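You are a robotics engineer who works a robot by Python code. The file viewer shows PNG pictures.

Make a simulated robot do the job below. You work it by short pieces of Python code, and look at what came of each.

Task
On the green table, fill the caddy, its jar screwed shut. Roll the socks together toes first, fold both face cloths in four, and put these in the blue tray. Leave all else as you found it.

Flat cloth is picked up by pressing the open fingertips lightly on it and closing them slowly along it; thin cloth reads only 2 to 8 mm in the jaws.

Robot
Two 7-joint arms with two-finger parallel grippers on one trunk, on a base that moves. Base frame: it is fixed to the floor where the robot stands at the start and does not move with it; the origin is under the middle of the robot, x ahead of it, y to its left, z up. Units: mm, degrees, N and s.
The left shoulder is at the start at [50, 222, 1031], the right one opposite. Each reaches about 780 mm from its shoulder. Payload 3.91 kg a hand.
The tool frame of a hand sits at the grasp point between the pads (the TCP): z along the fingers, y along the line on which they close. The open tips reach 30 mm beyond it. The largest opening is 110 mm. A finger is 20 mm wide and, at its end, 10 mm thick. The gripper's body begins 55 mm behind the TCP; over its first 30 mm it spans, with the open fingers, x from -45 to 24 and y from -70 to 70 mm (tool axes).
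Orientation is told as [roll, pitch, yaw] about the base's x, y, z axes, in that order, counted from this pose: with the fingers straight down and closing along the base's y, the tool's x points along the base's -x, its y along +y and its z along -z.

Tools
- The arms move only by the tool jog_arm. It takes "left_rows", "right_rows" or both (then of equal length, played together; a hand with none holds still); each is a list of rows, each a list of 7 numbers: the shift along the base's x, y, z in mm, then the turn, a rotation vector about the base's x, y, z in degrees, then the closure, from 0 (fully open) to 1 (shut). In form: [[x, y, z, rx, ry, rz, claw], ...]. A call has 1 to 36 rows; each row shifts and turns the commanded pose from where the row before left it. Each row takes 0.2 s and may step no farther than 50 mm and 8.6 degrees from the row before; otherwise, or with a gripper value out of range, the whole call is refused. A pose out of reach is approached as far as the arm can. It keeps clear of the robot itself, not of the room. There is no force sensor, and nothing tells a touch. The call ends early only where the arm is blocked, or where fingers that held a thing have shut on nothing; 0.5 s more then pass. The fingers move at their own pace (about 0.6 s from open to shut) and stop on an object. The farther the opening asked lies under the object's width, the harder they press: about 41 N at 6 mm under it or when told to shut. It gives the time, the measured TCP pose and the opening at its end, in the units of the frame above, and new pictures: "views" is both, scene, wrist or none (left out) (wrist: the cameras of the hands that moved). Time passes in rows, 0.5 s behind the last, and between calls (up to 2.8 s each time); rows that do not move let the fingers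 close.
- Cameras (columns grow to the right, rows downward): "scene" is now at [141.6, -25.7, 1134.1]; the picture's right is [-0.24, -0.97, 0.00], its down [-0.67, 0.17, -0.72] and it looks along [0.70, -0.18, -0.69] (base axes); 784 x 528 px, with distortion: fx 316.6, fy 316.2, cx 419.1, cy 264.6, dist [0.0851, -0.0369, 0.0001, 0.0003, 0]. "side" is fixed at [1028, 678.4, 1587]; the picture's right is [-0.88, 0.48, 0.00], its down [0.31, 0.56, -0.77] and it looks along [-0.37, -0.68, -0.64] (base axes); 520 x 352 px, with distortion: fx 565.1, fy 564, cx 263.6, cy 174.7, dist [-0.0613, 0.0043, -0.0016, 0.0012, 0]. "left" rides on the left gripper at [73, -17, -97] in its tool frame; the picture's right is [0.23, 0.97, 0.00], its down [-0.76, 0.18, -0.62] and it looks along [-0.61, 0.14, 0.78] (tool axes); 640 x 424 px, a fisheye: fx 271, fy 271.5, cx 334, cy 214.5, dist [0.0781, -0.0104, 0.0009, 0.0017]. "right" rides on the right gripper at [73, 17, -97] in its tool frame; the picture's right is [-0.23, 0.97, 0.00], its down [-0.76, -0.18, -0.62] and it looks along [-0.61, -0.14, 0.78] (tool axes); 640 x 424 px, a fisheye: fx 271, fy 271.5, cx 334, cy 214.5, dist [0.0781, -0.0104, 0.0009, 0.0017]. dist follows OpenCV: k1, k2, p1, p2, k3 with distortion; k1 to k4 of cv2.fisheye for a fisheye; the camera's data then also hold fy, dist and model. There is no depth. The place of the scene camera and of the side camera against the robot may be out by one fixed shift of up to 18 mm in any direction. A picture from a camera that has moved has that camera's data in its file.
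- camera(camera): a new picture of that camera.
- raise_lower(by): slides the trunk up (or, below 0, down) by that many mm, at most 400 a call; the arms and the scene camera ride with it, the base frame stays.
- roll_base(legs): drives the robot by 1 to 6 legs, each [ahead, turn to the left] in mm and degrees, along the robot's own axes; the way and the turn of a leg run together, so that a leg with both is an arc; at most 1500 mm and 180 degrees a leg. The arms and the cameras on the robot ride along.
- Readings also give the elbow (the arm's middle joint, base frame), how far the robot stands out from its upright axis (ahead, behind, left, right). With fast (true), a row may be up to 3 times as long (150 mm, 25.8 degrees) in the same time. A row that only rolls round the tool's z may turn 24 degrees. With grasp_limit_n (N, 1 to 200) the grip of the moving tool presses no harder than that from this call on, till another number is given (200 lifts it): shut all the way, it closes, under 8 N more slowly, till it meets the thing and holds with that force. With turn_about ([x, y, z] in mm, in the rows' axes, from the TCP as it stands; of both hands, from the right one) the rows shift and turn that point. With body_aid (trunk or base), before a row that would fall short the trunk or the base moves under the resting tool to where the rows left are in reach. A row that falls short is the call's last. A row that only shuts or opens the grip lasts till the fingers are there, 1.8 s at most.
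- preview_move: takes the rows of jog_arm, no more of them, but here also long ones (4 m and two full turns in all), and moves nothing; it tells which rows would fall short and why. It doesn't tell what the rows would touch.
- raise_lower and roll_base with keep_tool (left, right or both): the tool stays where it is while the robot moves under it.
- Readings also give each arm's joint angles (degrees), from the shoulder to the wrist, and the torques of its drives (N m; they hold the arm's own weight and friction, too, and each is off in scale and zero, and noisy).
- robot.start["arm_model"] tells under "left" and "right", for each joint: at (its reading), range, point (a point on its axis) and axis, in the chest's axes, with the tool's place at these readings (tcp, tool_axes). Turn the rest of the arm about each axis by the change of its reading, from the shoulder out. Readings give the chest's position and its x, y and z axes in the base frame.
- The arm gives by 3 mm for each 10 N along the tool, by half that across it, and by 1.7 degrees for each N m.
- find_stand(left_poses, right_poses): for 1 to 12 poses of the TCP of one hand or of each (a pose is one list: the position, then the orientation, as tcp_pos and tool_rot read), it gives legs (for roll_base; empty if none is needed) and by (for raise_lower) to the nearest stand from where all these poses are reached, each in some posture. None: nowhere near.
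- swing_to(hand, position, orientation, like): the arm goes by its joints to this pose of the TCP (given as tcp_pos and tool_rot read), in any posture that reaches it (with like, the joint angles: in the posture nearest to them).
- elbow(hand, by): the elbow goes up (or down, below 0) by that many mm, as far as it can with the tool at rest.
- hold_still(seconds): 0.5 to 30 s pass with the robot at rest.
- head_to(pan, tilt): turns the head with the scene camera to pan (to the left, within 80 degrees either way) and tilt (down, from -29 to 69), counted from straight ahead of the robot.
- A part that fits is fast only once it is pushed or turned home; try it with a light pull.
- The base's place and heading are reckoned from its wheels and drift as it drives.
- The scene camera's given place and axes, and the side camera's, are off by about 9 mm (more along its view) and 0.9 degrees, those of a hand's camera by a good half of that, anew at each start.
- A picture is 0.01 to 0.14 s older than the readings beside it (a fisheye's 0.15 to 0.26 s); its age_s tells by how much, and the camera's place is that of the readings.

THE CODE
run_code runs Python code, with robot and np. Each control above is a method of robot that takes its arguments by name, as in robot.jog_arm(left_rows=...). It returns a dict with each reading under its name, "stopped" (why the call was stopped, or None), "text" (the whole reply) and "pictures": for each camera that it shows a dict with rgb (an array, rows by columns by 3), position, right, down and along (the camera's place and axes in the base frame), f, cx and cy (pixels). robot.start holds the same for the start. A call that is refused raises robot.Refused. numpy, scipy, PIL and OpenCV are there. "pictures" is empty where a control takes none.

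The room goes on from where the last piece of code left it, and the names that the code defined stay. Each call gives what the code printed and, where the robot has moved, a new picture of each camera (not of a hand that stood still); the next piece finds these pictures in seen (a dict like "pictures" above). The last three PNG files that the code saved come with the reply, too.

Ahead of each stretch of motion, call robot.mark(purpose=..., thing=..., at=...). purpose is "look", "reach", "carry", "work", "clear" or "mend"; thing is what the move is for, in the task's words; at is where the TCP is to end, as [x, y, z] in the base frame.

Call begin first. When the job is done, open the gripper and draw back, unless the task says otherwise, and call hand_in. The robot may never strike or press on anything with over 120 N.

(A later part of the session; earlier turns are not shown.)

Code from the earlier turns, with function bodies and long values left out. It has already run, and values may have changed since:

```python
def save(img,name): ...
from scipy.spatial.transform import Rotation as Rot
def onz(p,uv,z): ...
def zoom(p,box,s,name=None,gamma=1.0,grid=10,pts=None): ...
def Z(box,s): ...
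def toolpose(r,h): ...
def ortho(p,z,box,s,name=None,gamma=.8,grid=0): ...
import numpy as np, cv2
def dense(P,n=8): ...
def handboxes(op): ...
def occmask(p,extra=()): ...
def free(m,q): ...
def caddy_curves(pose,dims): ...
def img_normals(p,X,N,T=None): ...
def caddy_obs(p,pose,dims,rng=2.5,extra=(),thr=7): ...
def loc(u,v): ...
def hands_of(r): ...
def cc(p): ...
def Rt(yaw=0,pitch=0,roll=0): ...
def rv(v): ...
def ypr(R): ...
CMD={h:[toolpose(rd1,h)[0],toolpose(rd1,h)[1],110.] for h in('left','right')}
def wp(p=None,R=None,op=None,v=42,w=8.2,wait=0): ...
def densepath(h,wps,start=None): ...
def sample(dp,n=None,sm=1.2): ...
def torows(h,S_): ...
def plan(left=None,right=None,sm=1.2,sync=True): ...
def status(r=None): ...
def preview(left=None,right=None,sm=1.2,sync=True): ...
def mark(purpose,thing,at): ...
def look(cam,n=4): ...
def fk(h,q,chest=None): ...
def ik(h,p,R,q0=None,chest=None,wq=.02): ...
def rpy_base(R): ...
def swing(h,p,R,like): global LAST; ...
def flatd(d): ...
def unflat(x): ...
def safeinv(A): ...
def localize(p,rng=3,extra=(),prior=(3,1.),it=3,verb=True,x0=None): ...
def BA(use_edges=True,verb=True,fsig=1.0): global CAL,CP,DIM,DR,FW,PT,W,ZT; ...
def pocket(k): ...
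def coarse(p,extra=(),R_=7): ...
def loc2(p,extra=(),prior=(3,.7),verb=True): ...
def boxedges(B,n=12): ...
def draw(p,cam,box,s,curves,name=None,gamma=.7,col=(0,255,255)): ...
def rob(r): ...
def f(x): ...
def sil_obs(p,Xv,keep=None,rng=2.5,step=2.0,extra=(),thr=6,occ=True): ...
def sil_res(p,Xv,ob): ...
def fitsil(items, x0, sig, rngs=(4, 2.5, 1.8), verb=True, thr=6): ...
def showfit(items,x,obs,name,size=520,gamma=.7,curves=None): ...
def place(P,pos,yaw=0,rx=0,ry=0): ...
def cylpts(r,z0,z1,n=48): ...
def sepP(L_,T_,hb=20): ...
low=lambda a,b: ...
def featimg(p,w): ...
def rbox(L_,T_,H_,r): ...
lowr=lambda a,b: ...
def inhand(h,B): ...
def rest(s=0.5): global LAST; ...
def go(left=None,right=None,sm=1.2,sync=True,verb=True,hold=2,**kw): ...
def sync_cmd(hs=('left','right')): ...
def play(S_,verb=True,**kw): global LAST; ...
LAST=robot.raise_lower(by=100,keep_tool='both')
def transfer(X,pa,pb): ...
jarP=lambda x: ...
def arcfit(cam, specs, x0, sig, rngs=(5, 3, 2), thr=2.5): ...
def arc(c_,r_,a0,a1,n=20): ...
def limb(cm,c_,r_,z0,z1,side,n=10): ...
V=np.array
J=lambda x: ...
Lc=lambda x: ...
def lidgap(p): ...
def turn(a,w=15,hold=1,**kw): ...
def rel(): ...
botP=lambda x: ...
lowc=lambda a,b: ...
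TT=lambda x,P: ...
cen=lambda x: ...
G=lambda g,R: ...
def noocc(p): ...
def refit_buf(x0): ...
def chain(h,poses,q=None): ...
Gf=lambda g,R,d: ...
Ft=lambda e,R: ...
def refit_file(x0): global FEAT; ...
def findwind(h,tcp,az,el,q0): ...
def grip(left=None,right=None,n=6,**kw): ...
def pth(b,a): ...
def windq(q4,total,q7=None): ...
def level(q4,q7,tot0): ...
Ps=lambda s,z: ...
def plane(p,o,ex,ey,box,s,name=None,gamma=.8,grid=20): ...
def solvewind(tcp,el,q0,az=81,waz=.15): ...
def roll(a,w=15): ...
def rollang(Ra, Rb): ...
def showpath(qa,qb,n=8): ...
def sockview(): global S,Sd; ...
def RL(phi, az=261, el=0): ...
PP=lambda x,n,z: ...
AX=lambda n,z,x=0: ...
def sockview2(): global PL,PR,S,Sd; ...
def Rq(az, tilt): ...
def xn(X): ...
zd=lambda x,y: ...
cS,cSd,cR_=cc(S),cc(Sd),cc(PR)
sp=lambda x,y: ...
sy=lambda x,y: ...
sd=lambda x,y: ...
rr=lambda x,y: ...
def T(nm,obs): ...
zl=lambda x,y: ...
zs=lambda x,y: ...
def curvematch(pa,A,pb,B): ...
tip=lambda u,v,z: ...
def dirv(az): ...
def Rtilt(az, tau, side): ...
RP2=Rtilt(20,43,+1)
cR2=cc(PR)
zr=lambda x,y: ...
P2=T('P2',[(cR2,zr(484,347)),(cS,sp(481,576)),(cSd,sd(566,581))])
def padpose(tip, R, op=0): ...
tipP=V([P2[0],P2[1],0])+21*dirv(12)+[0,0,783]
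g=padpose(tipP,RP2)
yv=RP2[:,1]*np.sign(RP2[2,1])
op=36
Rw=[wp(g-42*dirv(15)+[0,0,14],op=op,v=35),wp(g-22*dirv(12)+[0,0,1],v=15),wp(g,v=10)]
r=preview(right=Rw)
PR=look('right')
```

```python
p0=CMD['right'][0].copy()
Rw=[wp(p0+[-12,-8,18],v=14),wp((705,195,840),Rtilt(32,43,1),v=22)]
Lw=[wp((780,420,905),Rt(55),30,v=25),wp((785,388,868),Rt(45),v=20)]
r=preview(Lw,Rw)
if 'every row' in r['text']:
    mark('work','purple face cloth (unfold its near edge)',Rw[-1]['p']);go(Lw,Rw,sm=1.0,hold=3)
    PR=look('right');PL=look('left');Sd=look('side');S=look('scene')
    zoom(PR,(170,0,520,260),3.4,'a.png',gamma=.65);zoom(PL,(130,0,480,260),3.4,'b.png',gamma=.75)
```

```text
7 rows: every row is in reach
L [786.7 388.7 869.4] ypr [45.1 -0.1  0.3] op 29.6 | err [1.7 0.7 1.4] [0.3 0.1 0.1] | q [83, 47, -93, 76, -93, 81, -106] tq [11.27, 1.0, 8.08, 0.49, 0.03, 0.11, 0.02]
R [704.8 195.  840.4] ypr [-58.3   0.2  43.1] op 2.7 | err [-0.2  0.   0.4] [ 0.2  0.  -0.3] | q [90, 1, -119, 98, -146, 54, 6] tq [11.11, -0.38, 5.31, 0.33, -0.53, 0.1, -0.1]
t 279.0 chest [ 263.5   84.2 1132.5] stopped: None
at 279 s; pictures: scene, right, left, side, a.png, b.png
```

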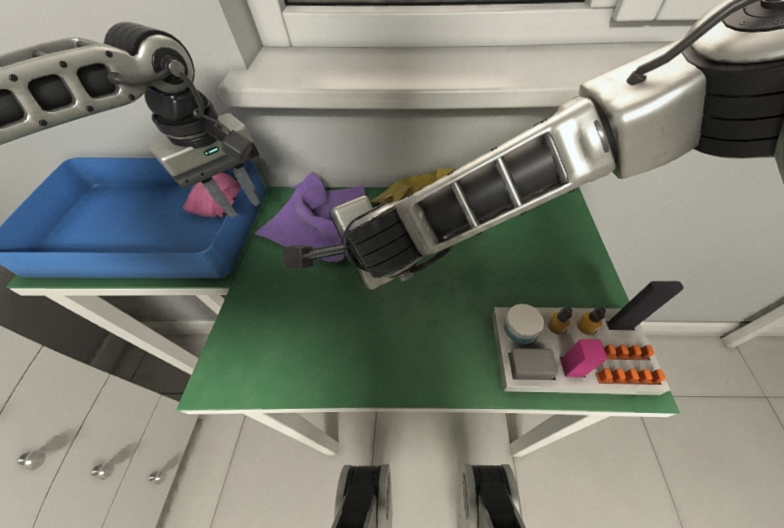

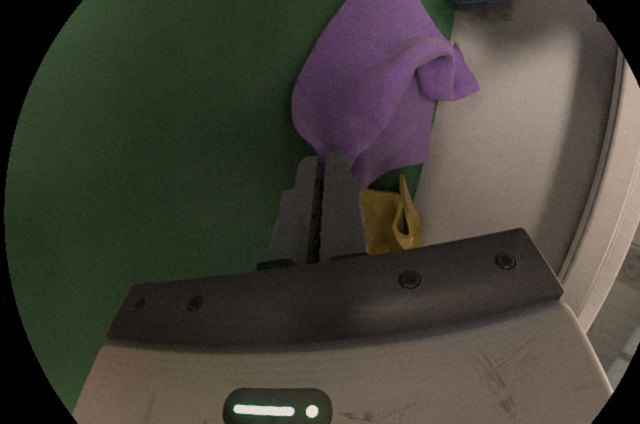

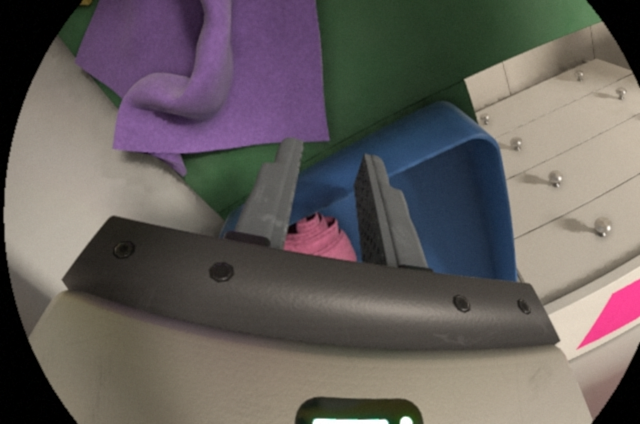

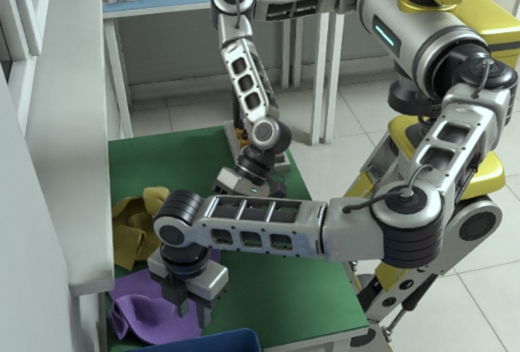

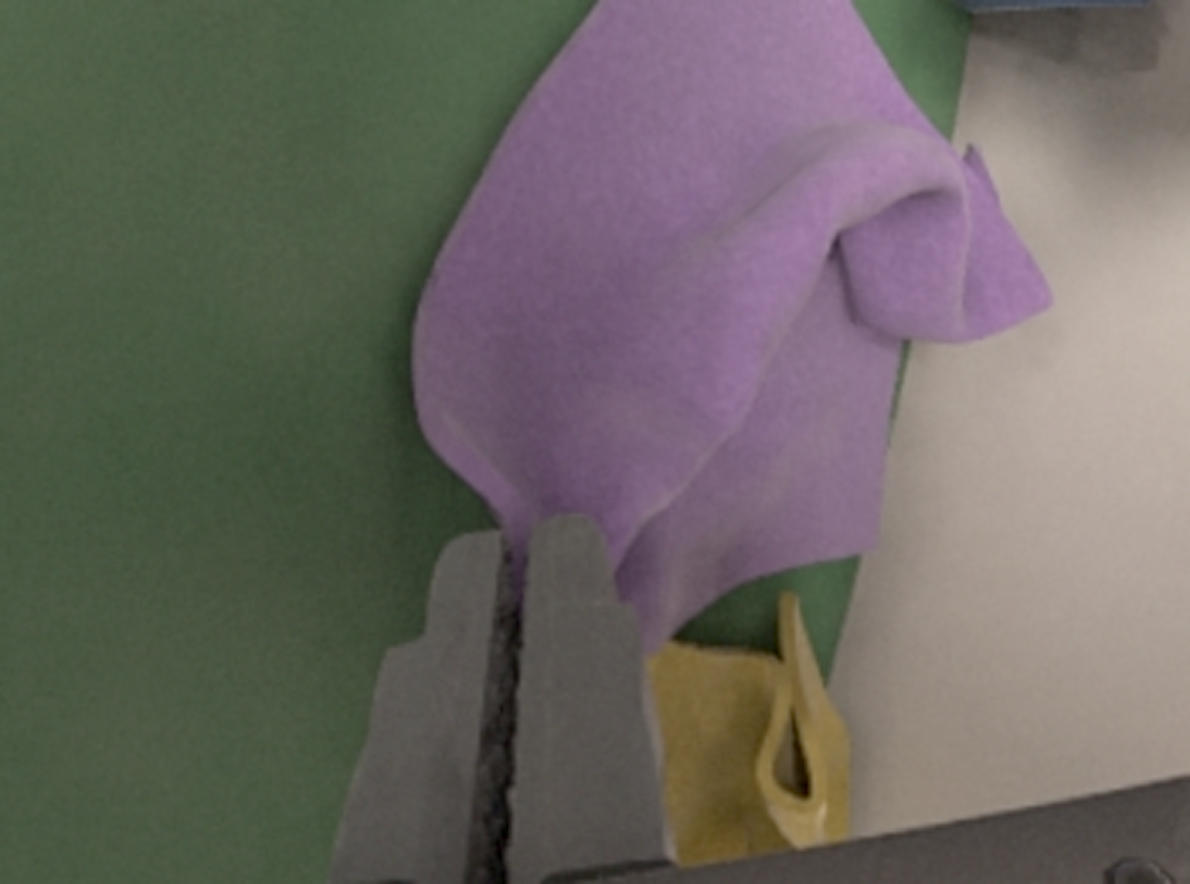

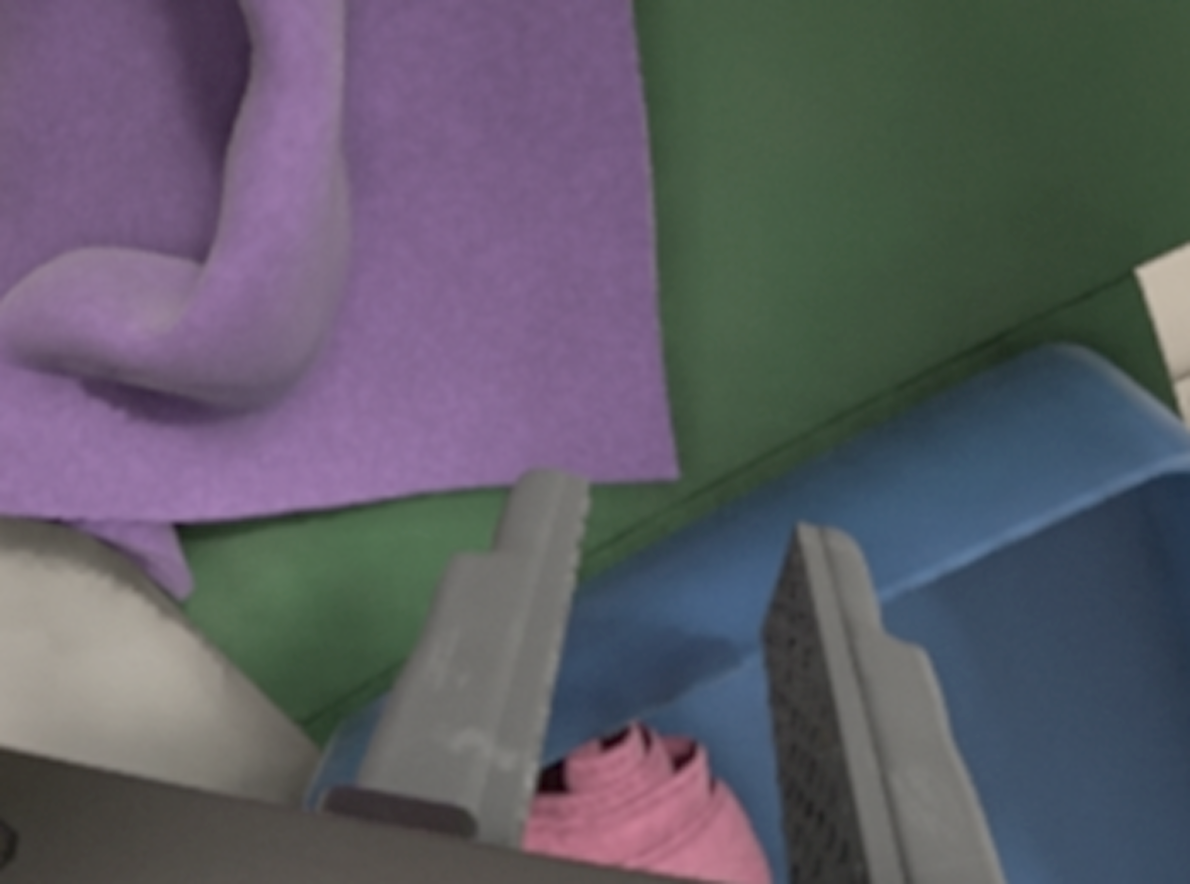

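```python
cL_=cc(PL);cS=cc(S);cR_=cc(PR)
zl=lambda x,y:(130+(x+.5)/3.4-.5,(y+.5)/3.4-.5)
P1=T('P1',[(cL_,zl(680,478)),(cS,(255.5,234))]);print(onz(cL_,zl(680,478),763).round(1))
a=ortho(cL_,763,(680,950,200,450),3,grid=20);b=ortho(cR_,763,(680,950,200,450),3,grid=20,gamma=.6);save(np.hstack([a,b]),'a.png')
print('R tip',(toolpose(LAST,'right')[0]+30*CMD['right'][1][:,2]).round(0))
```

```text
P1 [799.2 406.4 758.1] [[-1.2, -0.8], [-0.7, 0.1]]
[[797.6 405.8 763. ]]
R tip [722. 206. 818.]
at 279 s; pictures: a.png
```

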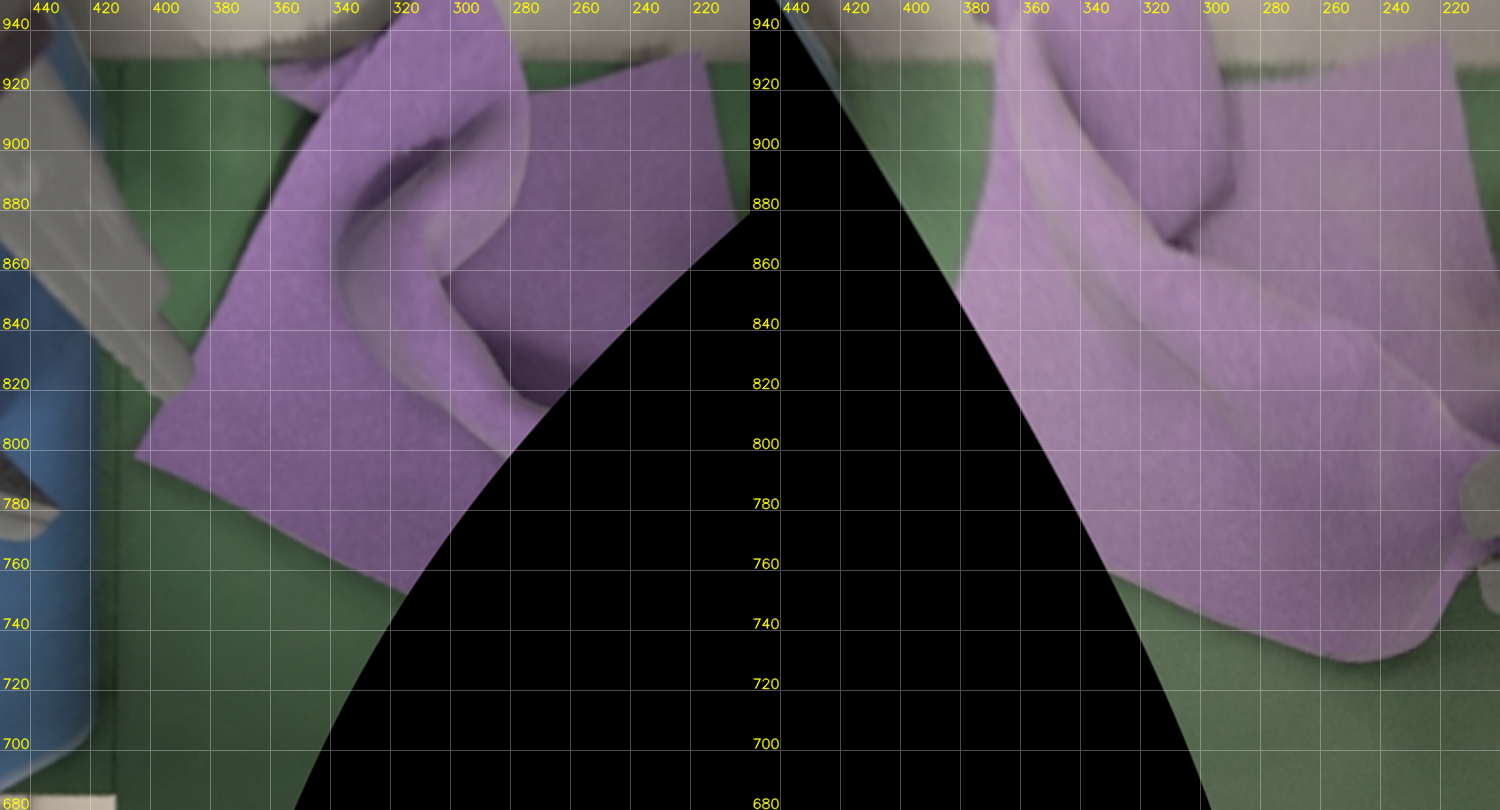

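```python
def pinch(h,n=6,shift=V([0,0,0.]),lim=25):
    # close slowly while the hand eases off by a hair, so that each row is a moving row
    p0,R0,o0=CMD[h];seq=[(p0+shift*k/n,R0,o0*(1-k/n)) for k in range(1,n+1)]
    play({h:seq},verb=False,views='none',grasp_limit_n=lim)
RP1=Rtilt(-28,4,-1)
c=V([798,406,0])+15*dirv(244)+13.5*dirv(-28)+[-1.3,-.5,758.3]
g1=c-30*RP1[:,2];print(g1)
mark('reach','purple face cloth (left corner)',g1)
go(left=[wp(g1+[0,-1,35],RP1,30,v=22),wp(g1+[0,0,10],v=16),wp(g1,v=6)],sm=.8)
PL=look('left');zoom(PL,(200,60,460,260),4.5,'a.png',gamma=.7);
```

```text
[800.2  386.66 788.23]
L [802.2 387.2 793. ] ypr [62.1 -0.4 -3.9] op 29.6 | err [2.1 0.5 4.8] [ 0.4 -0.1  0.1] | q [74, 43, -93, 68, -96, 69, -92] tq [9.88, 0.98, 5.53, 0.57, 0.05, -0.05, -0.04]
R [704.5 195.  840.5] ypr [-58.3   0.2  43.2] op 2.7 | err [-0.5  0.   0.5] [ 0.3 -0.1 -0.3] | q [90, 1, -119, 98, -146, 54, 6] tq [10.87, 0.09, 5.29, 0.53, -0.54, 0.1, -0.11]
t 280.9 chest [ 263.1   84.  1132.6] stopped: None
at 281 s; pictures: scene, left, side, a.png
```

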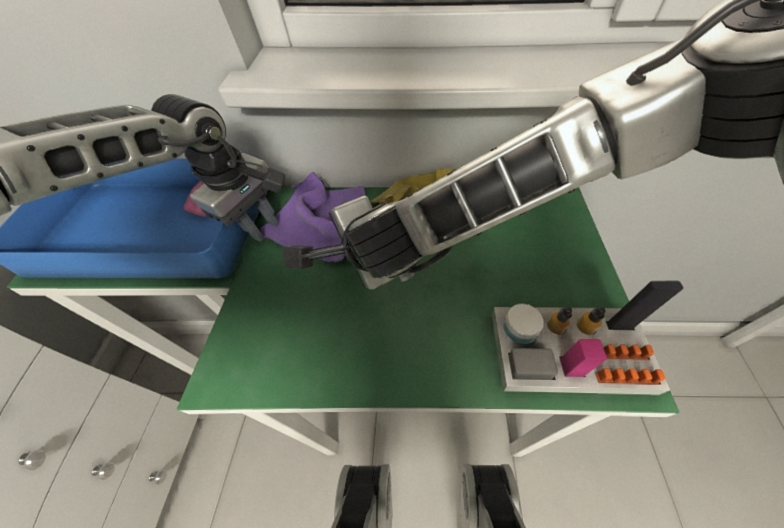

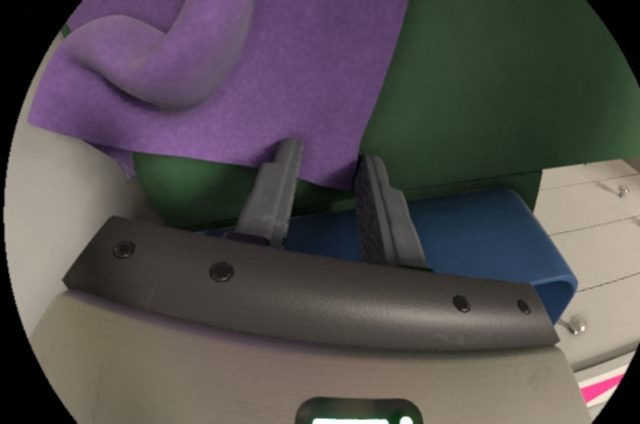

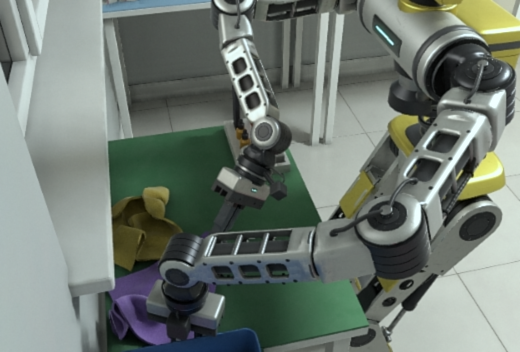

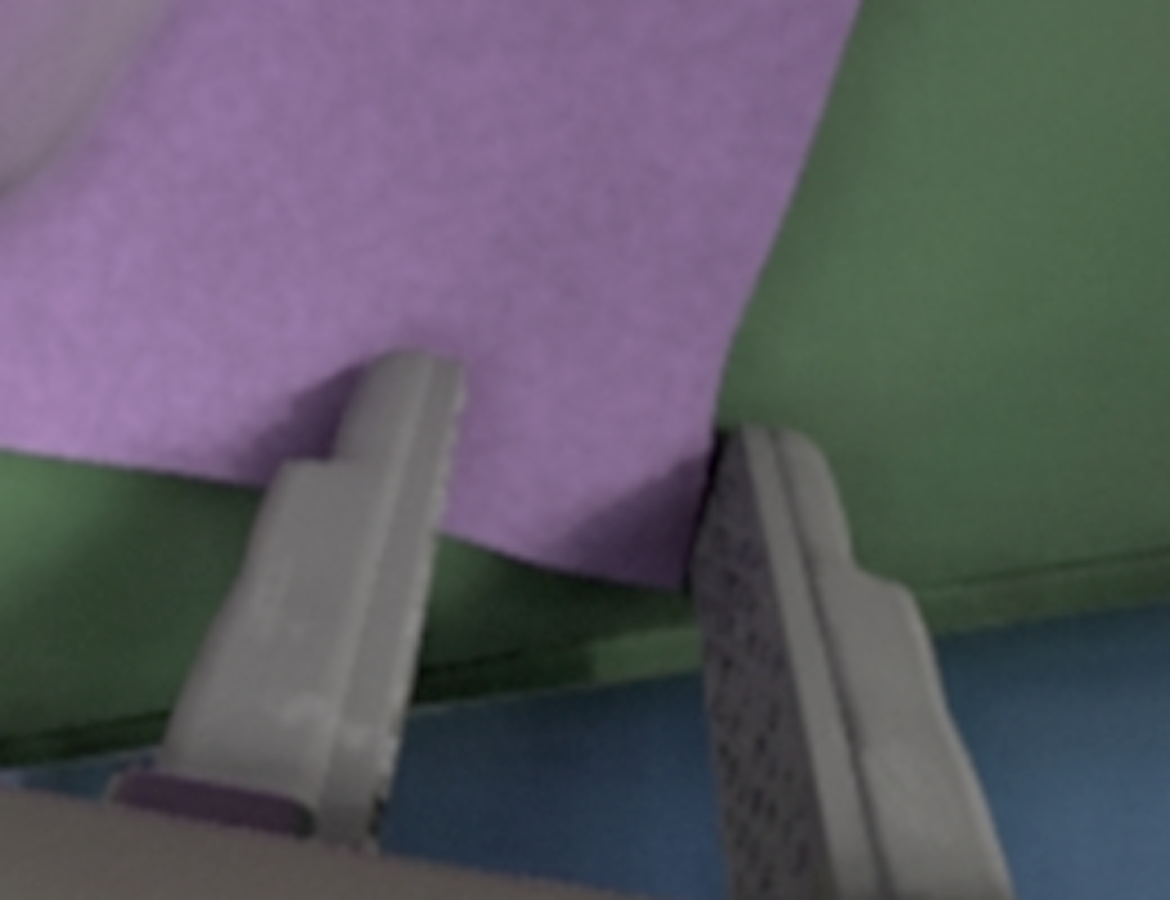

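```python
mark('work','purple face cloth (pinch its left corner)',g1)
pinch('left',4,V([0,0,1.0]));rest();status()
PL=look('left');zoom(PL,(200,60,460,260),4.5,'a.png',gamma=.7);
```

```text
NOTE ['stopped in row 3 (left hand): the held thing left the tool; the commanded pose is now the measured one']
ENDED EARLY
L [803.  386.9 794. ] ypr [61.9 -0.3 -4.3] op 8.0 | err [0. 0. 0.] [0. 0. 0.] | q [74, 43, -93, 68, -96, 69, -92] tq [10.71, 1.4, 6.75, 0.05, -0.01, 0.12, -0.03]
R [704.7 195.2 840.4] ypr [-58.3   0.2  43.1] op 2.7 | err [-0.3  0.2  0.4] [ 0.2  0.  -0.3] | q [90, 1, -119, 98, -146, 54, 6] tq [11.65, 0.17, 5.28, 0.64, -0.53, 0.12, -0.11]
t 283.3 chest [ 263.4   84.1 1132.4] stopped: stopped in row 3 (left hand): the held thing left the tool; the commanded pose is now the measured one
Traceback (most recent call last):
  File "code131", line 2, in <module>
    pinch('left',4,V([0,0,1.0]));rest();status()
    ~~~~~^^^^^^^^^^^^^^^^^^^^^^^
  File "code130", line 4, in pinch
    play({h:seq},verb=False,views='none',grasp_limit_n=lim)
    ~~~~^^^^^^^^^^^^^^^^^^^^^^^^^^^^^^^^^^^^^^^^^^^^^^^^^^^
  File "code40", line 12, in play
    print('ENDED EARLY');sync_cmd(list(S_));status(r);raise RuntimeError('early end')
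                                                      ^^^^^^^^^^^^^^^^^^^^^^^^^^^^^^^
RuntimeError: early end
at 283 s; pictures: scene, left, side
```

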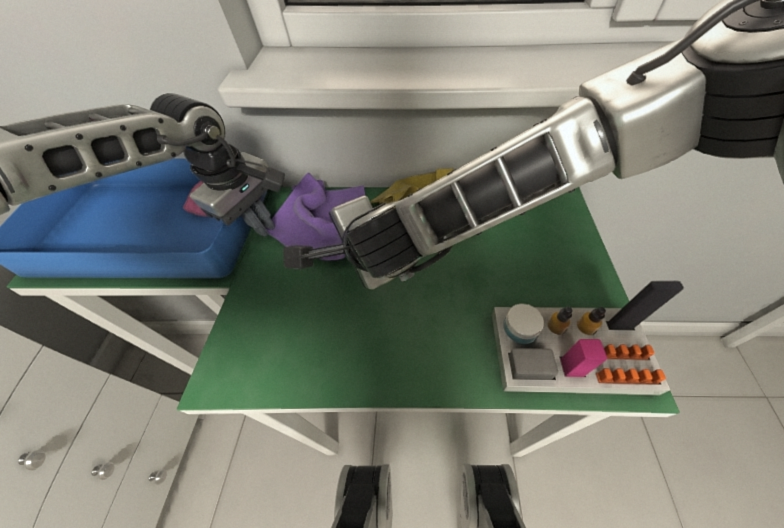

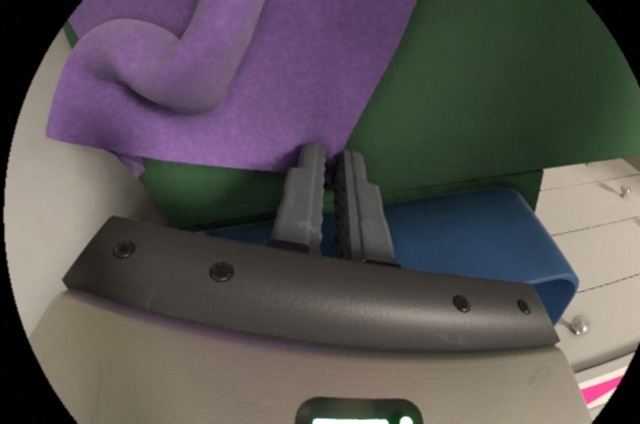

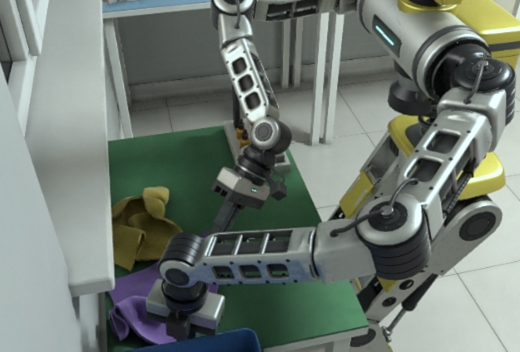

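```python
PL=look('left');cL_=cc(PL);S=look('scene')
a=zoom(PL,(240,90,420,240),5,gamma=.7);b=ortho(cL_,764,(740,890,300,450),5,grid=10);save(np.hstack([a,b]),'a.png');print(CMD['left'][0],CMD['left'][2])
```

```text
[802.96 386.86 794.  ] 0.0
at 283 s; pictures: a.png
```

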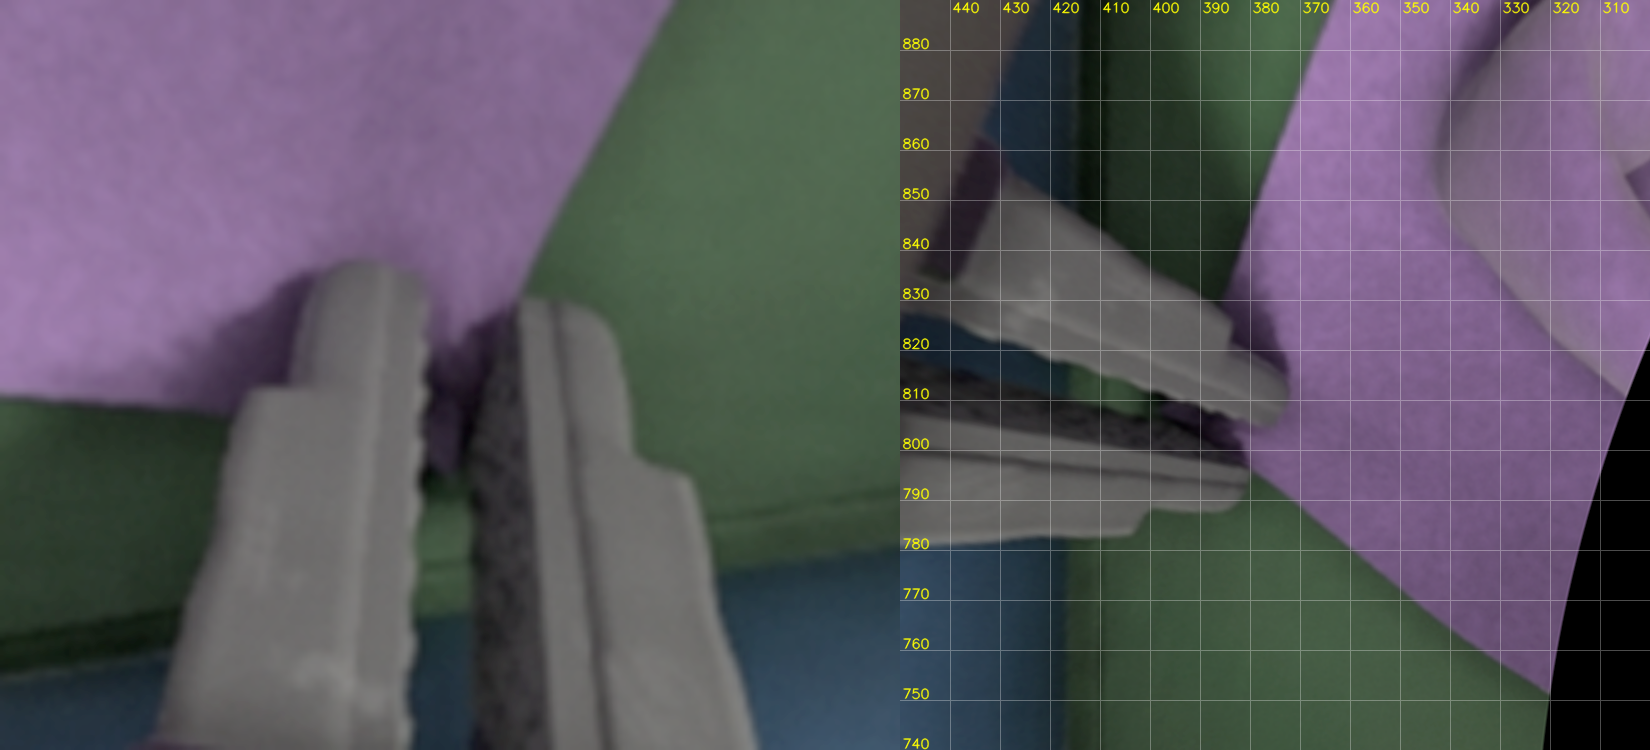

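```python
RP1=Rtilt(-34,0,-1)
c=V([806.7,394,0])+16*dirv(233)+23*dirv(-35)+[-1.6,-.5,0]
g1=c+[0,0,790.2];print(g1)
mark('mend','purple face cloth (left corner)',g1)
p0=CMD['left'][0].copy()
go(left=[wp(p0+[0,0,12],op=14,v=12),wp(g1+[0,0,16],RP1,32,v=8),wp(g1+[0,0,9],v=6),wp(g1,v=6)],sm=.6)
PL=look('left');zoom(PL,(200,60,460,260),4.5,'a.png',gamma=.7);
```

```text
[814.31 367.53 790.2 ]
L [815.5 367.2 793.4] ypr [55.9 -0.1 -0.2] op 31.5 | err [ 1.2 -0.4  3.2] [-0.  -0.2 -0.1] | q [75, 36, -93, 60, -95, 73, -99] tq [8.78, 0.93, 4.19, -0.01, -0.07, -0.05, -0.05]
R [704.3 194.9 840.6] ypr [-58.3   0.2  43.2] op 2.7 | err [-0.7 -0.1  0.6] [ 0.3 -0.1 -0.3] | q [90, 1, -119, 98, -146, 54, 6] tq [10.93, 0.07, 5.31, 0.5, -0.53, 0.09, -0.1]
t 285.3 chest [ 262.8   83.8 1132.6] stopped: None
at 285 s; pictures: scene, left, side, a.png
```

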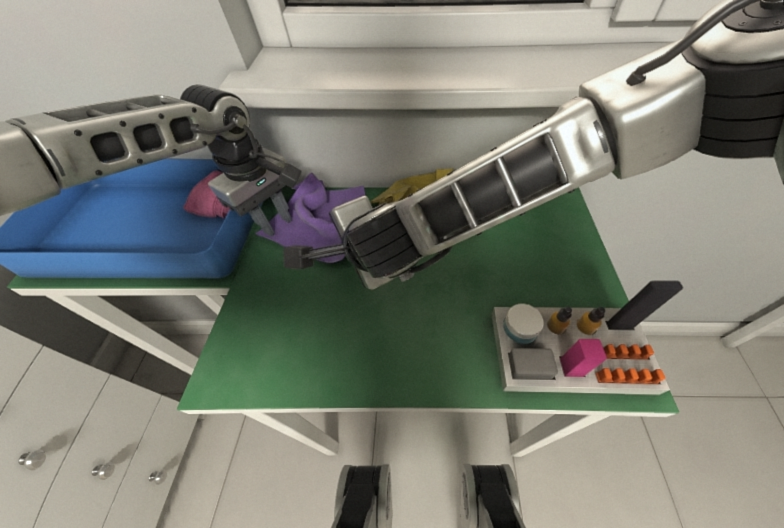

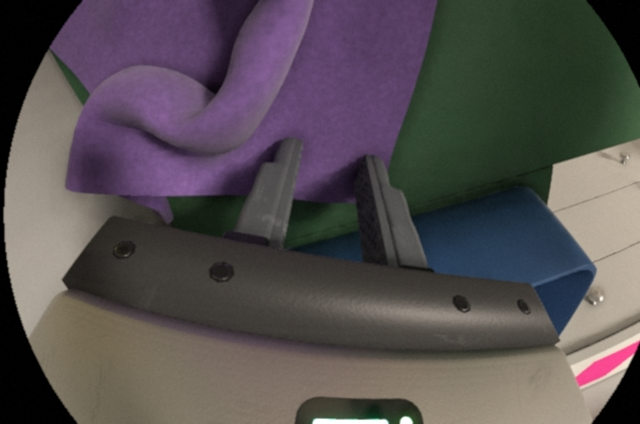

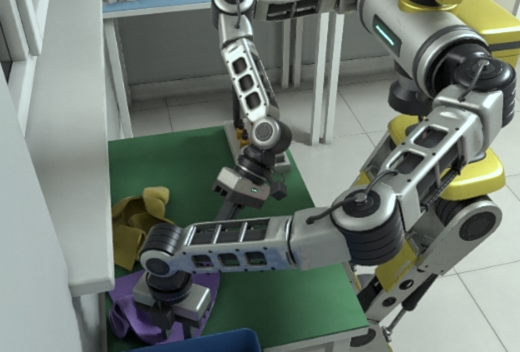

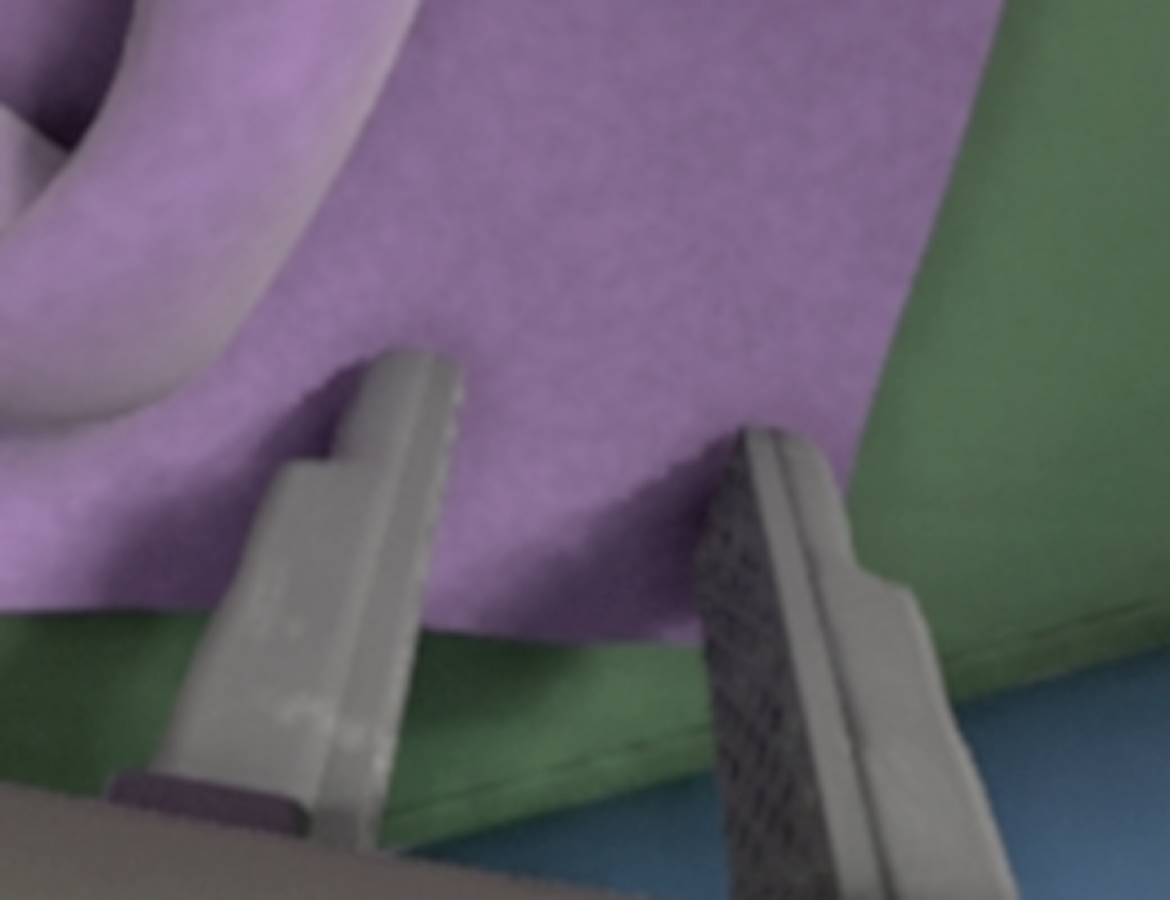

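```python
mark('work','purple face cloth (pinch its left corner)',g1)
go(left=[wp(op=0)],sm=.01,hold=0,grasp_limit_n=25)
PL=look('left');zoom(PL,(200,60,460,260),4.5,'a.png',gamma=.7);
```

```text
L [815.  367.4 794.8] ypr [55.9 -0.3 -0. ] op 4.2 | err [ 0.7 -0.1  4.6] [ 0.2 -0.2 -0.1] | q [75, 36, -93, 60, -95, 74, -99] tq [8.31, 1.01, 3.55, 0.95, 0.07, -0.35, 0.03]
R [704.1 195.  840.9] ypr [-58.3   0.2  43.2] op 2.7 | err [-0.9  0.   0.9] [ 0.3 -0.1 -0.3] | q [90, 1, -119, 98, -146, 54, 6] tq [11.18, 0.11, 5.28, 0.6, -0.54, 0.09, -0.11]
t 287.0 chest [ 262.5   83.9 1132.5] stopped: None
at 287 s; pictures: scene, left, side, a.png
```

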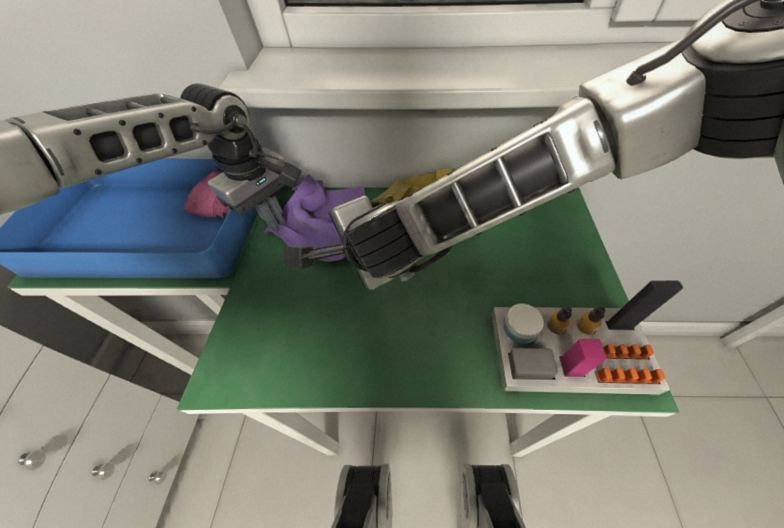

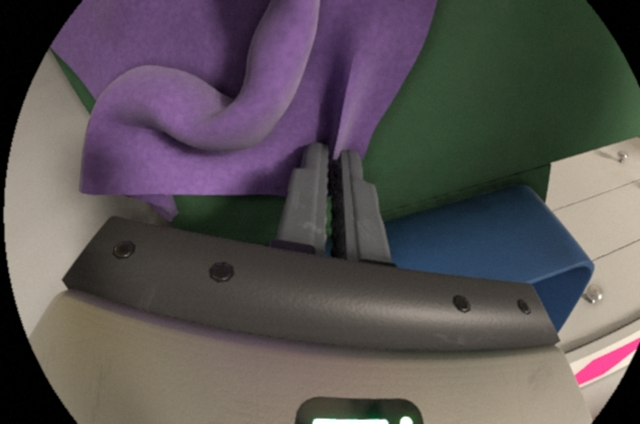

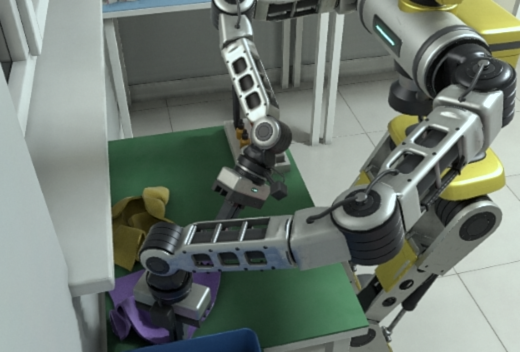

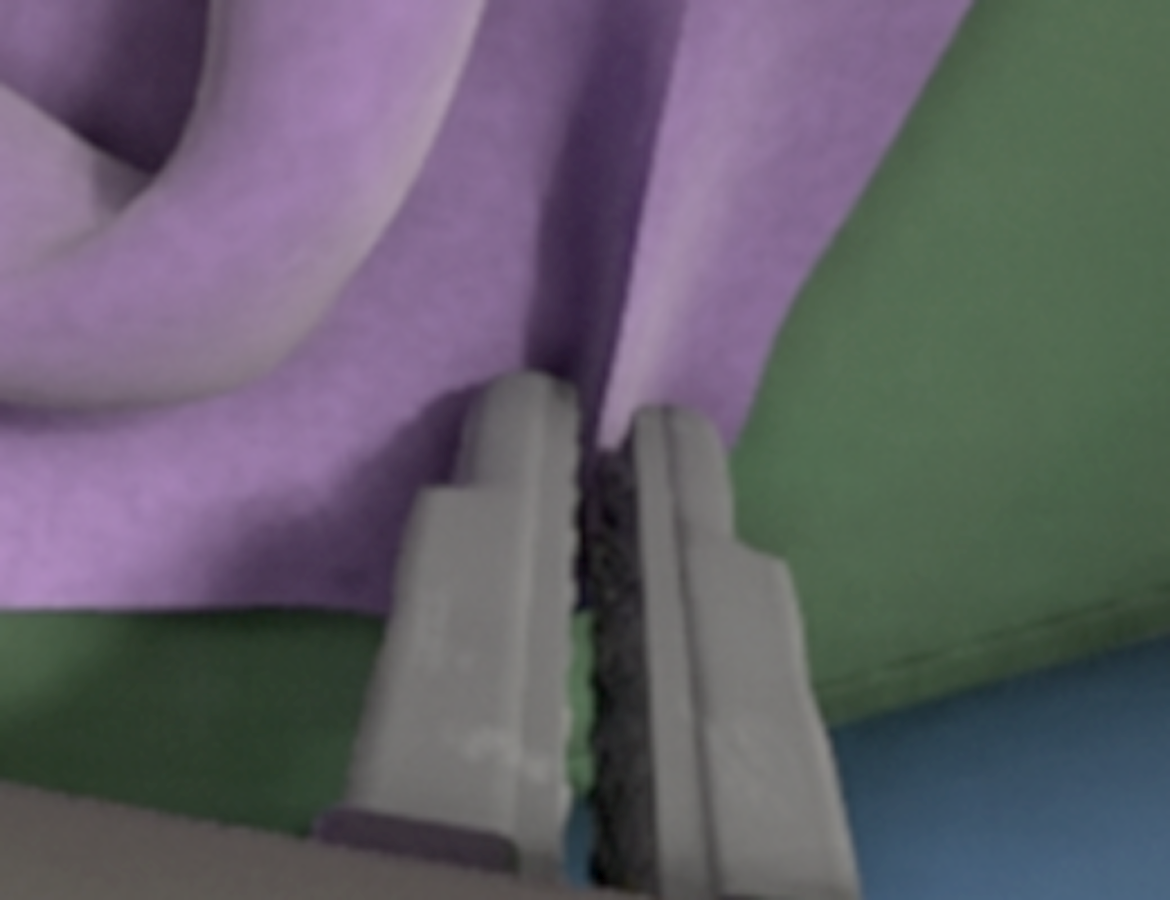

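```python
def tcp(tip,R): return V(tip,dtype=float)-30*R[:,2]
RH=rv([38,0,0])@Rt(-90);LH=Rtilt(0,8,-1)
Rm=CMD['right'][1];Lm=CMD['left'][1]
def sl(Ra,Rb,a): return rv(Rot.from_matrix(Rb@Ra.T).as_rotvec(degrees=True)*a)@Ra
Lt=[(808,364,790),(735,345,850),(660,325,950),(630,320,1035)];Rtp=[(718,202,826),(680,160,865),(645,125,950),(630,115,1035)];al=[.03,.4,.85,1]
Lw=[wp(tcp(t,sl(Lm,LH,a)),sl(Lm,LH,a),v=v_) for t,a,v_ in zip(Lt,al,(12,24,28,24))]
Rw=[wp(tcp(t,sl(Rm,RH,a)),sl(Rm,RH,a),v=v_,wait=0) for t,a,v_ in zip(Rtp,al,(5,15,23,23))]
print([round(np.linalg.norm(V(a)-V(b))) for a,b in zip(Lt,Rtp)])
def both(Lt,Rtp,LR,RR,n,hold=2,do=True,**kw):
    # both tips along smooth splines through matching waypoints, n rows, eased at both ends
    from scipy.interpolate import PchipInterpolator as PI
    S_={}
    tips={h:np.array([CMD[h][0]+30*CMD[h][1][:,2]]+[V(t,dtype=float) for t in tt]) for h,tt in(('left',Lt),('right',Rtp)) if tt is not None}
    d=np.max([np.linalg.norm(np.diff(t,axis=0),axis=1) for t in tips.values()],0);s=np.r_[0,np.cumsum(d+1e-3)];s/=s[-1]
    x=np.arange(1,n+1)/n;x=.45*x+.55*(3*x**2-2*x**3)
    for h,RR_ in(('left',LR),('right',RR)):
        if h not in tips: continue
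        R0=CMD[h][1];rvs=np.array([[0,0,0]]+[Rot.from_matrix(R@R0.T).as_rotvec(degrees=True) for R in RR_])
        P=PI(s,tips[h])(x);Q=PI(s,rvs)(x);S_[h]=[(p-30*(rv(q)@R0)[:,2],rv(q)@R0,CMD[h][2]) for p,q in zip(P,Q)];S_[h]+=[S_[h][-1]]*hold
    rows={h+'_rows':torows(h,s_[:36]) for h,s_ in S_.items()}
    mx=[(round(max(np.linalg.norm(r[:3]) for r in rr_)),round(max(np.linalg.norm(r[3:6]) for r in rr_),1)) for rr_ in rows.values()]
    r=robot.preview_move(**rows);print(mx,r['text'])
    if do and 'every row' in r['text'] and all(a<=50 and b<=8.6 for a,b in mx):
        kw.setdefault('views','none');return play(S_,True,**kw)
    print('NOT MOVED')
mark('work','purple face cloth (lift and let it hang flat)',tcp(Lt[-1],LH))
both(Lt,Rtp,[sl(Lm,LH,a) for a in al],[sl(Rm,RH,a) for a in al],18,hold=4)
S=look('scene');Sd=look('side');PL=look('left');PR=look('right')
```

```text
[189, 194, 201, 205]
[(25, np.float64(3.5)), (19, np.float64(5.8))] every row is in reach
L [ 626.2  320.1 1063.4] ypr [89.8  0.2 -7.9] op 4.6 | err [ 0.4  0.1 -1.3] [-0.2  0.1 -0.2] | q [103, 62, -79, 124, -79, 101, -28] tq [7.1, -0.43, 7.0, -2.54, -0.42, 0.41, 0.06]
R [ 629.6   97.5 1059.3] ypr [-90.2  38.1   0. ] op 2.7 | err [-0.4  0.9  0.7] [ 0.1 -0.  -0.2] | q [107, 37, -94, 116, -66, 52, -14] tq [9.87, 0.2, 5.13, -0.95, 0.06, -0.11, -0.02]
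t 291.5 chest [ 263.5   84.2 1133.1] stopped: None
at 292 s; pictures: scene, right, left, side
```

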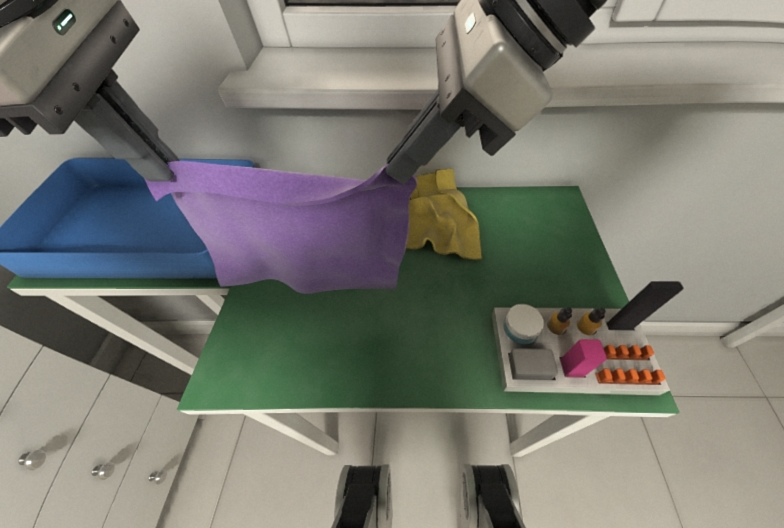

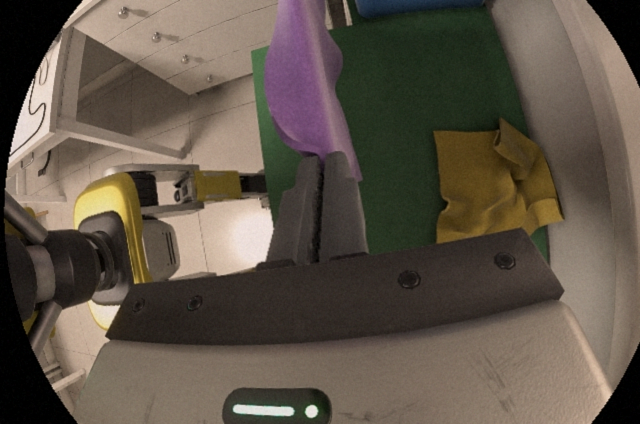

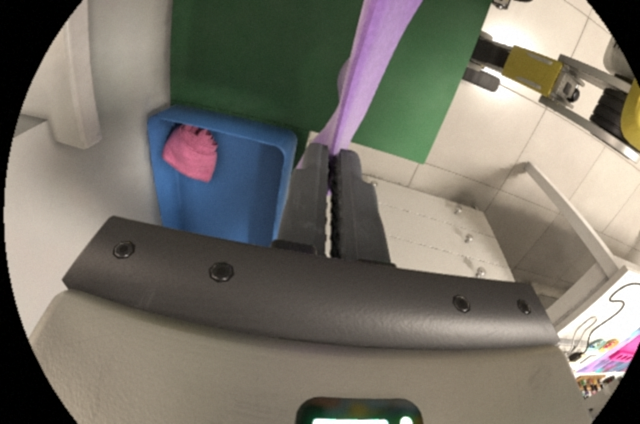

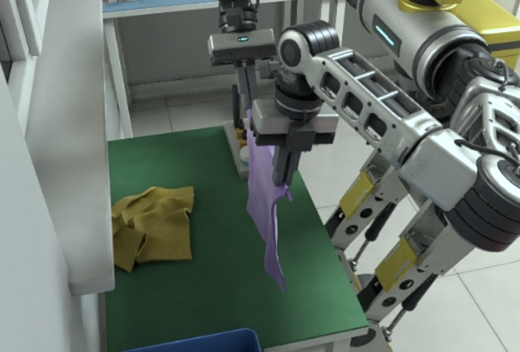

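```python
cS,cSd,cL_,cR_=cc(S),cc(Sd),cc(PL),cc(PR)
plane(cS,V([630,0,0]),(0,-1,0),(0,0,1),(-400,-60,760,1080),3,'a.png')
save(ortho(cSd,763,(560,950,-80,420),2,grid=20,gamma=.6),'b.png')
save(np.hstack([zoom(S,(130,140,430,310),4,gamma=.8),zoom(Sd,(220,100,320,300),3.4,gamma=.7)]),'c.png')
T('BL',[(cS,(219.5,288)),(cSd,(283.5,293))]);T('BR',[(cS,(396,289.5)),(cSd,(249,207))]);
```

```text
BL [632.9 369.6 837. ] [[1.4, -1.5], [1.5, 0.5]]
BR [639.  129.3 814.5] [[-0.1, 0.2], [-0.1, -0.1]]
at 292 s; pictures: a.png, b.png, c.png
```

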